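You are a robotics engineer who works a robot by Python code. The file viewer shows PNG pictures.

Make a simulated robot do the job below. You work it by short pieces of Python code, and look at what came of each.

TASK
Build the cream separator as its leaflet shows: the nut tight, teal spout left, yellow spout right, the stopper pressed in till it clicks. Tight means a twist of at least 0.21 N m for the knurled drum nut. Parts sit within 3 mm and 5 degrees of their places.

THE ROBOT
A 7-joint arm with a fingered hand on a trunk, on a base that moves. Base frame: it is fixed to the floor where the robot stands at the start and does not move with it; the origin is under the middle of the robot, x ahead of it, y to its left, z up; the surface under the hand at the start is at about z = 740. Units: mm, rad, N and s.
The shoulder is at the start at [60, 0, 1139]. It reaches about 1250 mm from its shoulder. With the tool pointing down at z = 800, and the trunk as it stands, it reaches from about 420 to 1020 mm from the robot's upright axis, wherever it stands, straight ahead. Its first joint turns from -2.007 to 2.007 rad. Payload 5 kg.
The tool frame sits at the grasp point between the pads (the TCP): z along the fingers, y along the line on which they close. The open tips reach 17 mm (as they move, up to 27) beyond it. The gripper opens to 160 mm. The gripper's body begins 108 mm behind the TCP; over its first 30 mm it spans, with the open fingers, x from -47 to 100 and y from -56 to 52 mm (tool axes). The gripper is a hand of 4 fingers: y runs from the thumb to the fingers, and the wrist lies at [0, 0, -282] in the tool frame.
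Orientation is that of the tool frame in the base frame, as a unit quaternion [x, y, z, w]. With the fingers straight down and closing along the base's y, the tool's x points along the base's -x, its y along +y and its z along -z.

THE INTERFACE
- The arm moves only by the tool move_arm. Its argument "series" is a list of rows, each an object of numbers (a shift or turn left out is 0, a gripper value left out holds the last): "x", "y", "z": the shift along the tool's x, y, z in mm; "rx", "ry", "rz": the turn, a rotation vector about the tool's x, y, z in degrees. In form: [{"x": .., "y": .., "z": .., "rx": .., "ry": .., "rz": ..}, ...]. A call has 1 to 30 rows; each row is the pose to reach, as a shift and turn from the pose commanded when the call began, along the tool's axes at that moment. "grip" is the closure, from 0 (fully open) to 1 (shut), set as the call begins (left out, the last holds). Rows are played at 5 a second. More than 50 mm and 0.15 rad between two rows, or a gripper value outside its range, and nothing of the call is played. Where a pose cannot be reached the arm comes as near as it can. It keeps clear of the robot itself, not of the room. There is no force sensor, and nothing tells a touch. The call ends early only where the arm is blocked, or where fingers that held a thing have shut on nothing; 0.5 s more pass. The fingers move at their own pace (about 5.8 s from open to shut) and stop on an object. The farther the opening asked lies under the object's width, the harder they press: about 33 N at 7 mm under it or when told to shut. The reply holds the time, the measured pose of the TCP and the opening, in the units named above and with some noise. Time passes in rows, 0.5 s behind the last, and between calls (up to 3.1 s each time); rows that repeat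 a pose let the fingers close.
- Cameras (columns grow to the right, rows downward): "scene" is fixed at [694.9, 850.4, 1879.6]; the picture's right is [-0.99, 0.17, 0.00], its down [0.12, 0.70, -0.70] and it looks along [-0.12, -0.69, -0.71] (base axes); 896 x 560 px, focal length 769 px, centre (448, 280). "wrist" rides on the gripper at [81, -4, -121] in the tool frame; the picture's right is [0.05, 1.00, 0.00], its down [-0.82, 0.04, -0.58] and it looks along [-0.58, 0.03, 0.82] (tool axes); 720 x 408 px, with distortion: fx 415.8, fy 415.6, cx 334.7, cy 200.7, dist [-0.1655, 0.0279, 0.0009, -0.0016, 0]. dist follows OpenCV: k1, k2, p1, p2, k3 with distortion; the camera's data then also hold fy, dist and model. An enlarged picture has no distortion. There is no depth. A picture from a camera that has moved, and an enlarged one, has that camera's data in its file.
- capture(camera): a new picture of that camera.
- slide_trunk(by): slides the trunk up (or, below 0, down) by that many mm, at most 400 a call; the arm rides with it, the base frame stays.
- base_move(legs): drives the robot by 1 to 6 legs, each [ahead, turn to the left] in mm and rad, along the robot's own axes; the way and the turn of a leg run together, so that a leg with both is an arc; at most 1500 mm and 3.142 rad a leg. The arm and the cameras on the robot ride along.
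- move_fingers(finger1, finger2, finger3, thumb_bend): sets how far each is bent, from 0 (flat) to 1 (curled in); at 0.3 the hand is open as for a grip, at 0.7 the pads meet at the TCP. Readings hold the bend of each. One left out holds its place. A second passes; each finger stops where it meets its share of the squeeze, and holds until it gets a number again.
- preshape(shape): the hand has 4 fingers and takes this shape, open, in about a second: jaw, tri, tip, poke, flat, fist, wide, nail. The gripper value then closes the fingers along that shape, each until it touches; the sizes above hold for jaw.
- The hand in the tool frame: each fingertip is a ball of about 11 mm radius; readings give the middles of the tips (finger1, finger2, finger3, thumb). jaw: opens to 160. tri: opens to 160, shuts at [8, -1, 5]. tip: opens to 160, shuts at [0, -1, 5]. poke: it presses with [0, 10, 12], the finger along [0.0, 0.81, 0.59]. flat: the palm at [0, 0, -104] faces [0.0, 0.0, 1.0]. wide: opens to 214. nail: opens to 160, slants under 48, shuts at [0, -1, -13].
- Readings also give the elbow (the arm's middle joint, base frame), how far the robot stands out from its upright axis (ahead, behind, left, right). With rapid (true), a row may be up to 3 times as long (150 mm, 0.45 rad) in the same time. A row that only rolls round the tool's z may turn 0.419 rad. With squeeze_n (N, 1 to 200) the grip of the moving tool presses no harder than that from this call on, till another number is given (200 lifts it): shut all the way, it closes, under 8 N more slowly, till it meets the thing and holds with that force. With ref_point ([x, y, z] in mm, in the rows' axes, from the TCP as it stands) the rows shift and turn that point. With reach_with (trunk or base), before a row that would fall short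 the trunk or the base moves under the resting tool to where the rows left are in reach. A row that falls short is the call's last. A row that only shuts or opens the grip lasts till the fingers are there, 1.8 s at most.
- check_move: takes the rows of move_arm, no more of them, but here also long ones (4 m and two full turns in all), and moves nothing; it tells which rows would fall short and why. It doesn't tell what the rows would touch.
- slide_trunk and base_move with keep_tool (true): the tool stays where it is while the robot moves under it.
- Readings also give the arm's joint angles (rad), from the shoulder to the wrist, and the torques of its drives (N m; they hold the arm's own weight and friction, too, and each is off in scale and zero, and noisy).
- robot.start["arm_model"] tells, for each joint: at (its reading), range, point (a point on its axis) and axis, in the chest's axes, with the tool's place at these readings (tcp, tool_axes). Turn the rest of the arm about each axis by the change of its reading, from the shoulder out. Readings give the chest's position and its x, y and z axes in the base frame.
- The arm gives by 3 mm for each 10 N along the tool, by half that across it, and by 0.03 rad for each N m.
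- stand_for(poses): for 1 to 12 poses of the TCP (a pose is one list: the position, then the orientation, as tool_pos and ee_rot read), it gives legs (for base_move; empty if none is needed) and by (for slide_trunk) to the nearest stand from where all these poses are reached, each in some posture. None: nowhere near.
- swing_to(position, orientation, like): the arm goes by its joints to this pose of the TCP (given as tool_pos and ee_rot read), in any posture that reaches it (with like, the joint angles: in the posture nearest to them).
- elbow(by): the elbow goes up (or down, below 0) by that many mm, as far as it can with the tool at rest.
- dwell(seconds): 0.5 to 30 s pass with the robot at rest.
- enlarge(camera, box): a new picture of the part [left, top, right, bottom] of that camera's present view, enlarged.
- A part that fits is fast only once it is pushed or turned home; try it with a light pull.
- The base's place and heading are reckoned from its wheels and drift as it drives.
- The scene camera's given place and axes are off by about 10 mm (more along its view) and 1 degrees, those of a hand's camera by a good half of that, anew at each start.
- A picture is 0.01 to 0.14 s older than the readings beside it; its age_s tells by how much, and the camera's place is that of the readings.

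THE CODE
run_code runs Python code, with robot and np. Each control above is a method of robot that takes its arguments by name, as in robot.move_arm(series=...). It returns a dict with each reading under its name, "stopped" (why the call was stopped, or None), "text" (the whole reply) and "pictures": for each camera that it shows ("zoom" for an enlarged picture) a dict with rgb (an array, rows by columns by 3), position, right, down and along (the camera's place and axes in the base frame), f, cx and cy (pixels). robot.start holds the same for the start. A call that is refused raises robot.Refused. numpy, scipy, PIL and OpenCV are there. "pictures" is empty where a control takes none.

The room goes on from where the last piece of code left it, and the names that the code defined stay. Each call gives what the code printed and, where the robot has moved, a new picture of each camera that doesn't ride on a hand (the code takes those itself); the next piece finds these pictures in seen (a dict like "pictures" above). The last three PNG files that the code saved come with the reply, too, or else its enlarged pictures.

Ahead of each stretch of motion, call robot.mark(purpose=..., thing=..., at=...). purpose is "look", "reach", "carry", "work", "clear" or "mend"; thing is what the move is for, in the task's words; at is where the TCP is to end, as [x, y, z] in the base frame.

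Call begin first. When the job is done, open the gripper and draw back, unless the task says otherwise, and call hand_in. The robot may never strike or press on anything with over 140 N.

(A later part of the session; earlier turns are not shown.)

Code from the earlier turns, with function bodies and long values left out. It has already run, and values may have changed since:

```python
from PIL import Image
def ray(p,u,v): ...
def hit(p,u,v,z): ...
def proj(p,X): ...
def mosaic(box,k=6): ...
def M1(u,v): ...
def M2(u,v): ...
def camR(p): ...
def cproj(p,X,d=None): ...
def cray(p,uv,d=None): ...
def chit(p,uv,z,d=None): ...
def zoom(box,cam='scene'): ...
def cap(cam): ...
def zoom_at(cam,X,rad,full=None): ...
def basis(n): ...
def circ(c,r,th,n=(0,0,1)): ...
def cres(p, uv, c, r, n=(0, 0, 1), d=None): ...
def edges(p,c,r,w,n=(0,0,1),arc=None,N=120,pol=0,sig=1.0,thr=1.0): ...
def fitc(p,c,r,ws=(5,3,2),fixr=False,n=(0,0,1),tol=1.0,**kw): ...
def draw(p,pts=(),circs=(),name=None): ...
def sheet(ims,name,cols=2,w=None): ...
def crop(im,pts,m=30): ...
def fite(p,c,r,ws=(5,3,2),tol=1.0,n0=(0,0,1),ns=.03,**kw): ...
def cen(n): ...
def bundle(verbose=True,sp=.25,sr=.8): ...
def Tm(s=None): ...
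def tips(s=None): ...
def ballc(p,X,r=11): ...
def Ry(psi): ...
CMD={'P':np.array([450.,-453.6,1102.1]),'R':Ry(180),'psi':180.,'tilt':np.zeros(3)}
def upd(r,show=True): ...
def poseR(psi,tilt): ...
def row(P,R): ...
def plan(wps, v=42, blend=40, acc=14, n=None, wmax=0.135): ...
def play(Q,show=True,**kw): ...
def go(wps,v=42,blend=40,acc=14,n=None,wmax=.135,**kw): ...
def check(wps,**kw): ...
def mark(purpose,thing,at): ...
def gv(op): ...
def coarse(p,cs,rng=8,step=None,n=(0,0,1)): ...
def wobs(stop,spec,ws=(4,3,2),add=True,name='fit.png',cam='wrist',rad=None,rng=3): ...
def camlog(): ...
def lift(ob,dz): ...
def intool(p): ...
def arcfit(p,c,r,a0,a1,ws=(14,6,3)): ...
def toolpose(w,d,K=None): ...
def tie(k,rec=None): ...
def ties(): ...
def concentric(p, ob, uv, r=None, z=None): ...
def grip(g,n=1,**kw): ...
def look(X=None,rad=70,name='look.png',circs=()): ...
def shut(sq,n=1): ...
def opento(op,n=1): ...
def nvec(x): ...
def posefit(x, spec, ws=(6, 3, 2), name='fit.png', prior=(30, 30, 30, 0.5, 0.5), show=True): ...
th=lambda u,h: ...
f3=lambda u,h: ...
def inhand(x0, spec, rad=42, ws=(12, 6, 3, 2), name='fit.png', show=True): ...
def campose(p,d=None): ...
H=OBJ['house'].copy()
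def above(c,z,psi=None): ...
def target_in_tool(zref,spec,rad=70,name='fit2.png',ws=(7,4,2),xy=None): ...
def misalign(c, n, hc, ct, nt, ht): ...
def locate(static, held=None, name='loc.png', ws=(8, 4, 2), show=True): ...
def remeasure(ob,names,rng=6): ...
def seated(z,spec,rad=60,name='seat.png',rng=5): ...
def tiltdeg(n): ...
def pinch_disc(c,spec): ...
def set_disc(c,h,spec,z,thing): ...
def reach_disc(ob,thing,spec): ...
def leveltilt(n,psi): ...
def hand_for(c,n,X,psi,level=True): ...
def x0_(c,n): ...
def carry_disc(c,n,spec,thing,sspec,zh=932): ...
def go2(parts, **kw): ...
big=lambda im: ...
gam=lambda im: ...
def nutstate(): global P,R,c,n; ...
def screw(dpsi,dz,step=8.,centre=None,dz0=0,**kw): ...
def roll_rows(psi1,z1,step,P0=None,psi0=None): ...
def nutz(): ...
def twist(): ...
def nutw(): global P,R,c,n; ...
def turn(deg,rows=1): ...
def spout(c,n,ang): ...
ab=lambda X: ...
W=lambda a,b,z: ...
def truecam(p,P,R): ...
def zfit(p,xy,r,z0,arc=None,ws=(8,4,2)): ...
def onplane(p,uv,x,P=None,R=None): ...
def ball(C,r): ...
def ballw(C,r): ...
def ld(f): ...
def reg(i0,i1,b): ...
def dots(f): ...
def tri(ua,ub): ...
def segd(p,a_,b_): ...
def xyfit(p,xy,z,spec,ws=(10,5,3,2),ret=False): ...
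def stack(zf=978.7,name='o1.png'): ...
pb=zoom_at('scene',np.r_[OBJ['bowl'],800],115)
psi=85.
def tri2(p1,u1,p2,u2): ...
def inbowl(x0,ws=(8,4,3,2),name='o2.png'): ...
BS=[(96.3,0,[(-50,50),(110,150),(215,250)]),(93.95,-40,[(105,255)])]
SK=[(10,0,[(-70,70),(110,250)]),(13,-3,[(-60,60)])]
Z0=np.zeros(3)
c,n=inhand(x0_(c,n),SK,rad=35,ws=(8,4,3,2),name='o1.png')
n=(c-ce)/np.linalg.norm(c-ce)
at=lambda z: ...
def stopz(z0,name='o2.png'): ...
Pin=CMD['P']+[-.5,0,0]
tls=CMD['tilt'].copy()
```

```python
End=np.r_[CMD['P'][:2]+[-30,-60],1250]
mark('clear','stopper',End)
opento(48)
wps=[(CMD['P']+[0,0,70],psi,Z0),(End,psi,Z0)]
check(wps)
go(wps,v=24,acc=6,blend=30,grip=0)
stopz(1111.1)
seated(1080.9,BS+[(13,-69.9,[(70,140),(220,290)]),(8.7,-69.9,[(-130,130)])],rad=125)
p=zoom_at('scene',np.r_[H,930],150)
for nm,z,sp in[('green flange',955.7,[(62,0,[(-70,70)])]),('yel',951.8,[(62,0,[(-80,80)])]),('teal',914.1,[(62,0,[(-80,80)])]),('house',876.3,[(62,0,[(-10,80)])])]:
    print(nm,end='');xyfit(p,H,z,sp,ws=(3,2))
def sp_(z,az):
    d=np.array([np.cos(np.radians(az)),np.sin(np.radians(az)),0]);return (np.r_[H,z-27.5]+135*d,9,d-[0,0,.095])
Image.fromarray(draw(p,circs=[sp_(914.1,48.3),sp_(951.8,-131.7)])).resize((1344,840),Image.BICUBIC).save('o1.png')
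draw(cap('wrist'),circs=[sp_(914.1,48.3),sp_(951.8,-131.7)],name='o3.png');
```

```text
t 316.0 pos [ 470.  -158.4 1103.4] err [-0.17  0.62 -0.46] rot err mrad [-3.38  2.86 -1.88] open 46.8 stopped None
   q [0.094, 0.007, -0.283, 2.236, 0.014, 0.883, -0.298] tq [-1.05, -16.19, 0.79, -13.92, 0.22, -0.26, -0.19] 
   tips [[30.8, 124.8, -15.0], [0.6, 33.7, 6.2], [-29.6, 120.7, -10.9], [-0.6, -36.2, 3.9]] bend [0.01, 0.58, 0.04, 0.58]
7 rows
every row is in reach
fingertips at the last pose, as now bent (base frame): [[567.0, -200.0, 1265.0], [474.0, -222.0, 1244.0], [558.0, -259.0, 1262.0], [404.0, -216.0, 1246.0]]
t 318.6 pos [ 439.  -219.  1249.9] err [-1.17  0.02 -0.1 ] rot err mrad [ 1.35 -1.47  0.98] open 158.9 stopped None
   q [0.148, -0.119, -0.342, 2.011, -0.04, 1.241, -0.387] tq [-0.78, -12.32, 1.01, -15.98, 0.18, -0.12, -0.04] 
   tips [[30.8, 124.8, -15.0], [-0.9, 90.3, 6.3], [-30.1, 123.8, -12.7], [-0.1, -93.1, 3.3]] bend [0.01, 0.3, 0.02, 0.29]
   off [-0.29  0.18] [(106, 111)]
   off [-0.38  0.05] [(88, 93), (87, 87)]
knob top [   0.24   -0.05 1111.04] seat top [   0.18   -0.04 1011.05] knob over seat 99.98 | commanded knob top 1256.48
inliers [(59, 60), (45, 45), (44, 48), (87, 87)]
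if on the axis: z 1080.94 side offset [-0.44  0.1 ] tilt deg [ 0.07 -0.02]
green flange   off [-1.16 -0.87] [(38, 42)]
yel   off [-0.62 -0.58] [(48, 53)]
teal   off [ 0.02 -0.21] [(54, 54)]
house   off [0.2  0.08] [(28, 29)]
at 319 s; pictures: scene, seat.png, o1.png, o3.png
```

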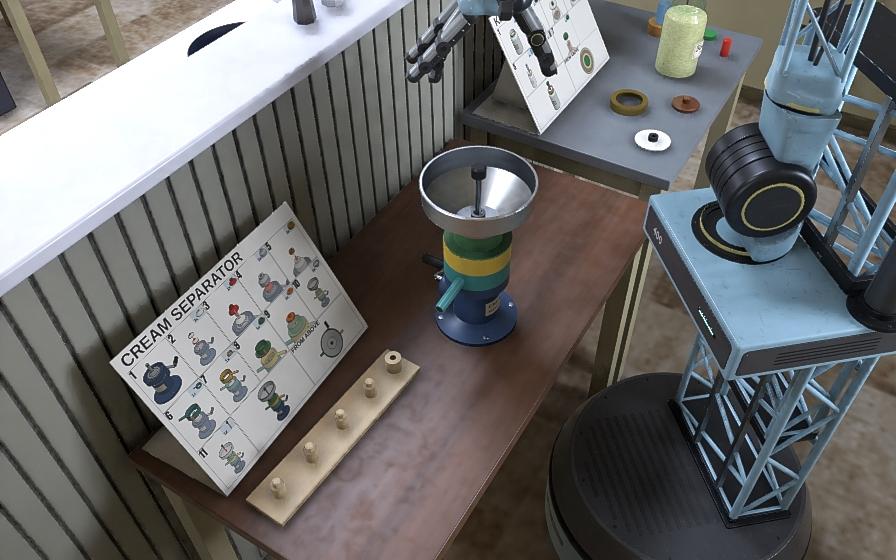

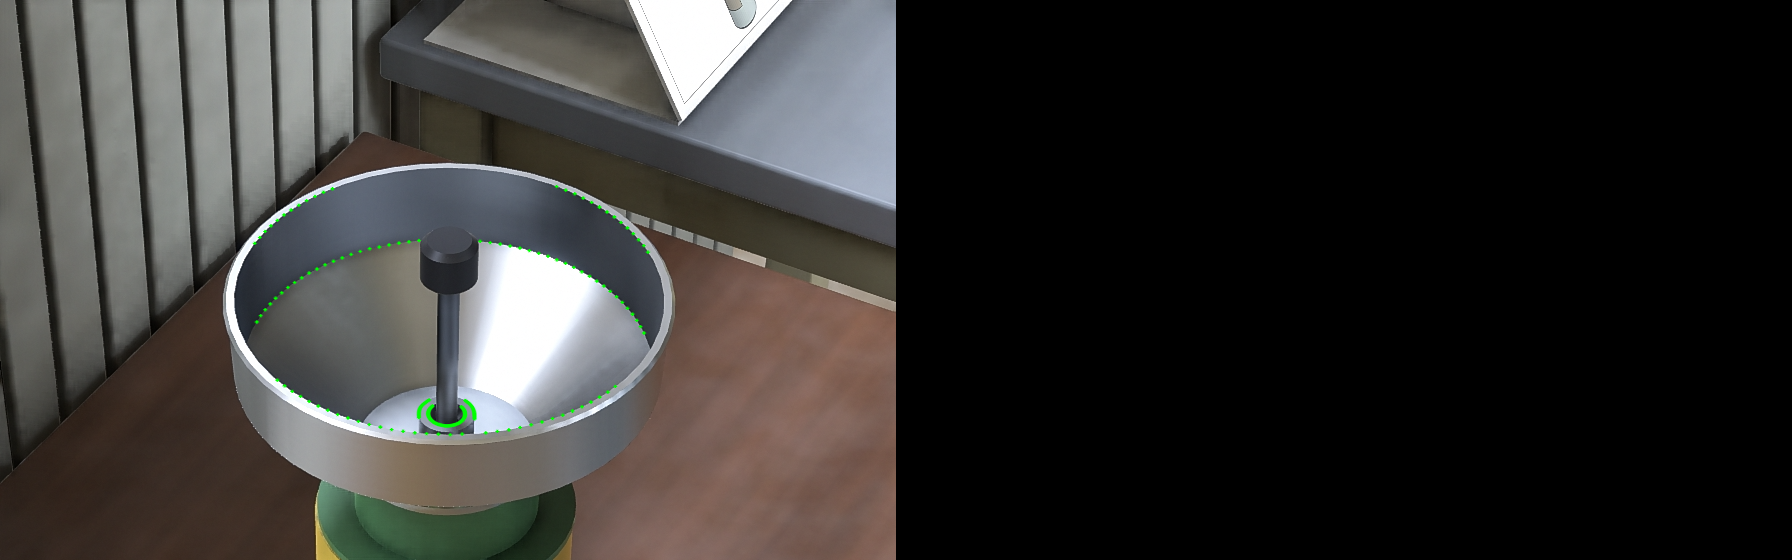

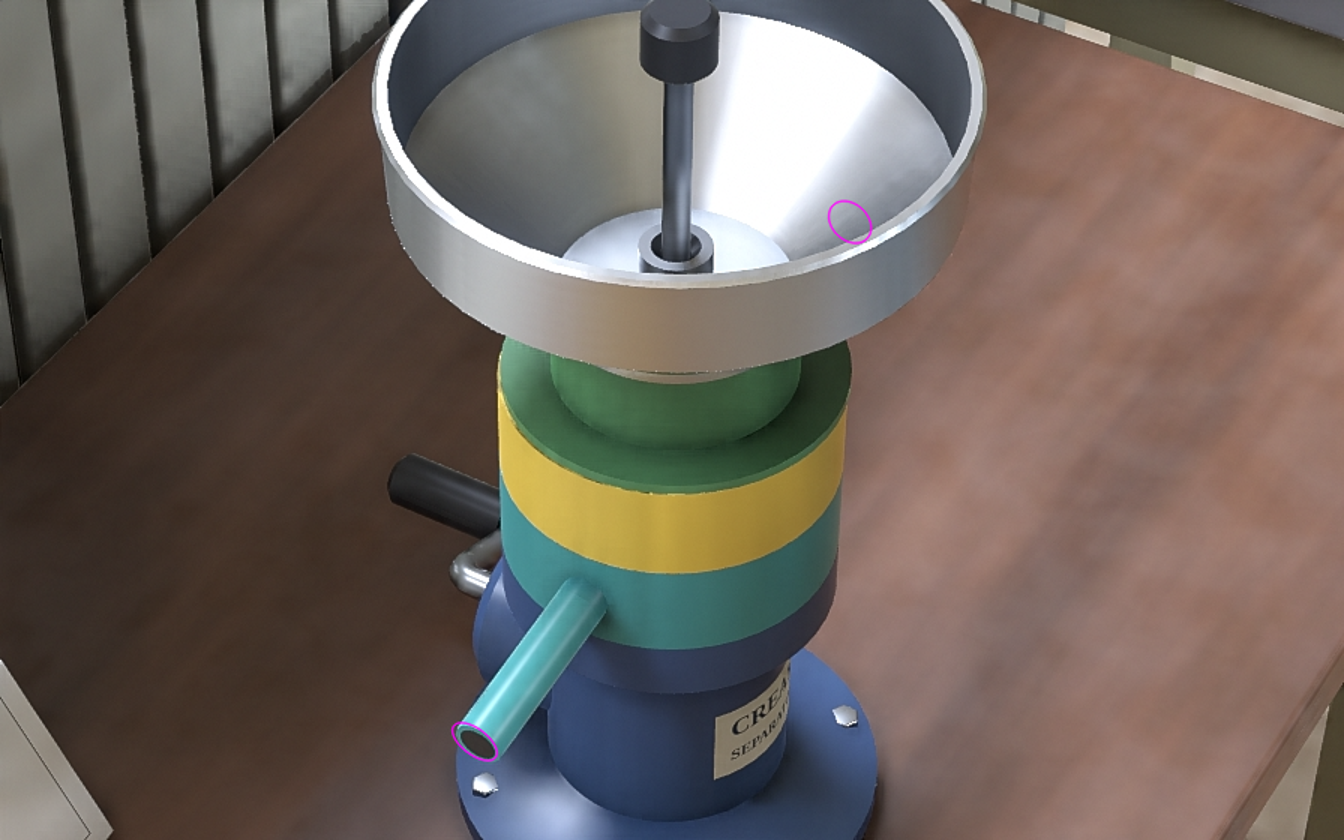

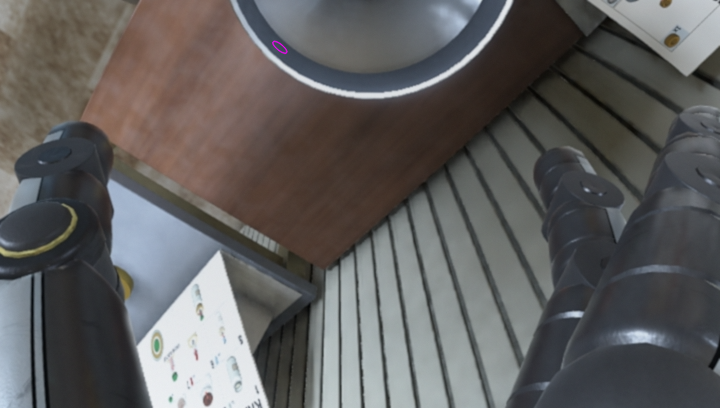

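```python
s0=robot.start['pictures']['scene'];s1=cap('scene')
mix=((s0['rgb'].astype(float)+s1['rgb'])/2).astype(np.uint8)
sheet([draw(pb,circs=[sp_(951.8,-131.7)]),mix],'o1.png',2)
```

```text
at 319 s; pictures: o1.png
```

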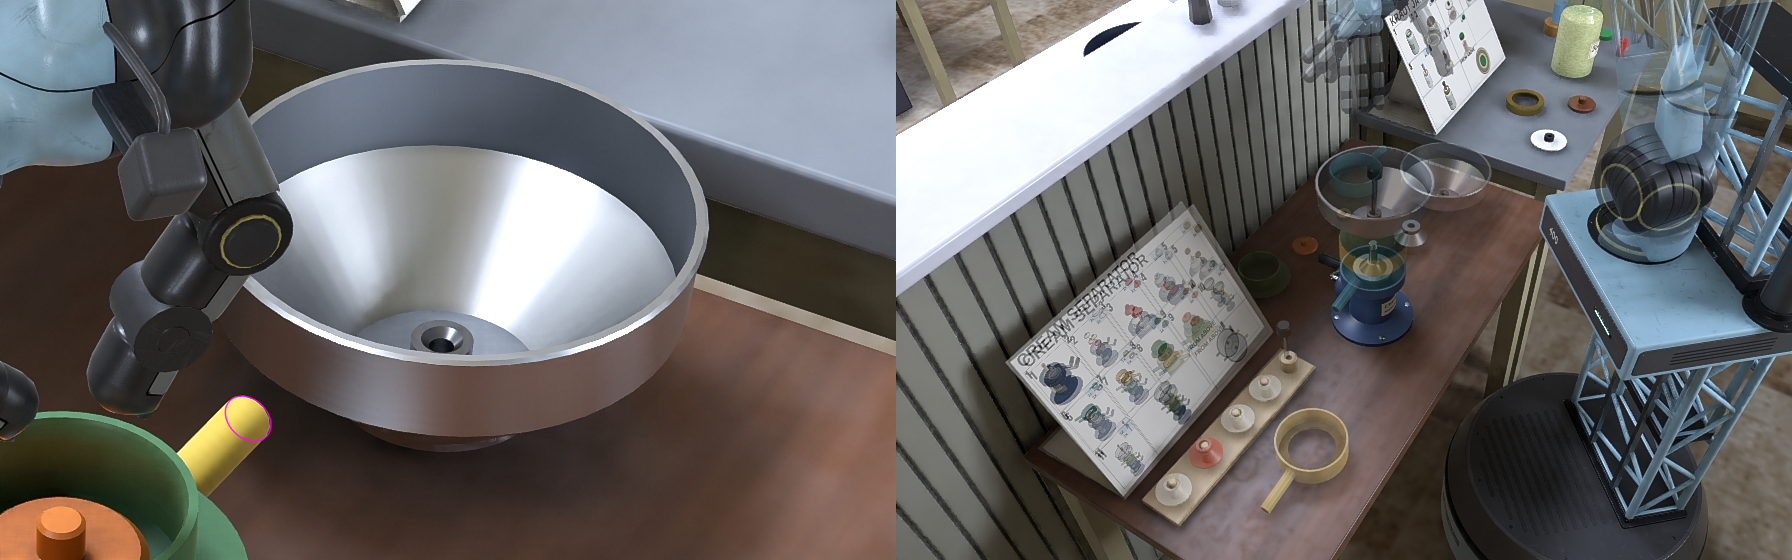

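Request:
hand_in()

```text
Handed in.
```

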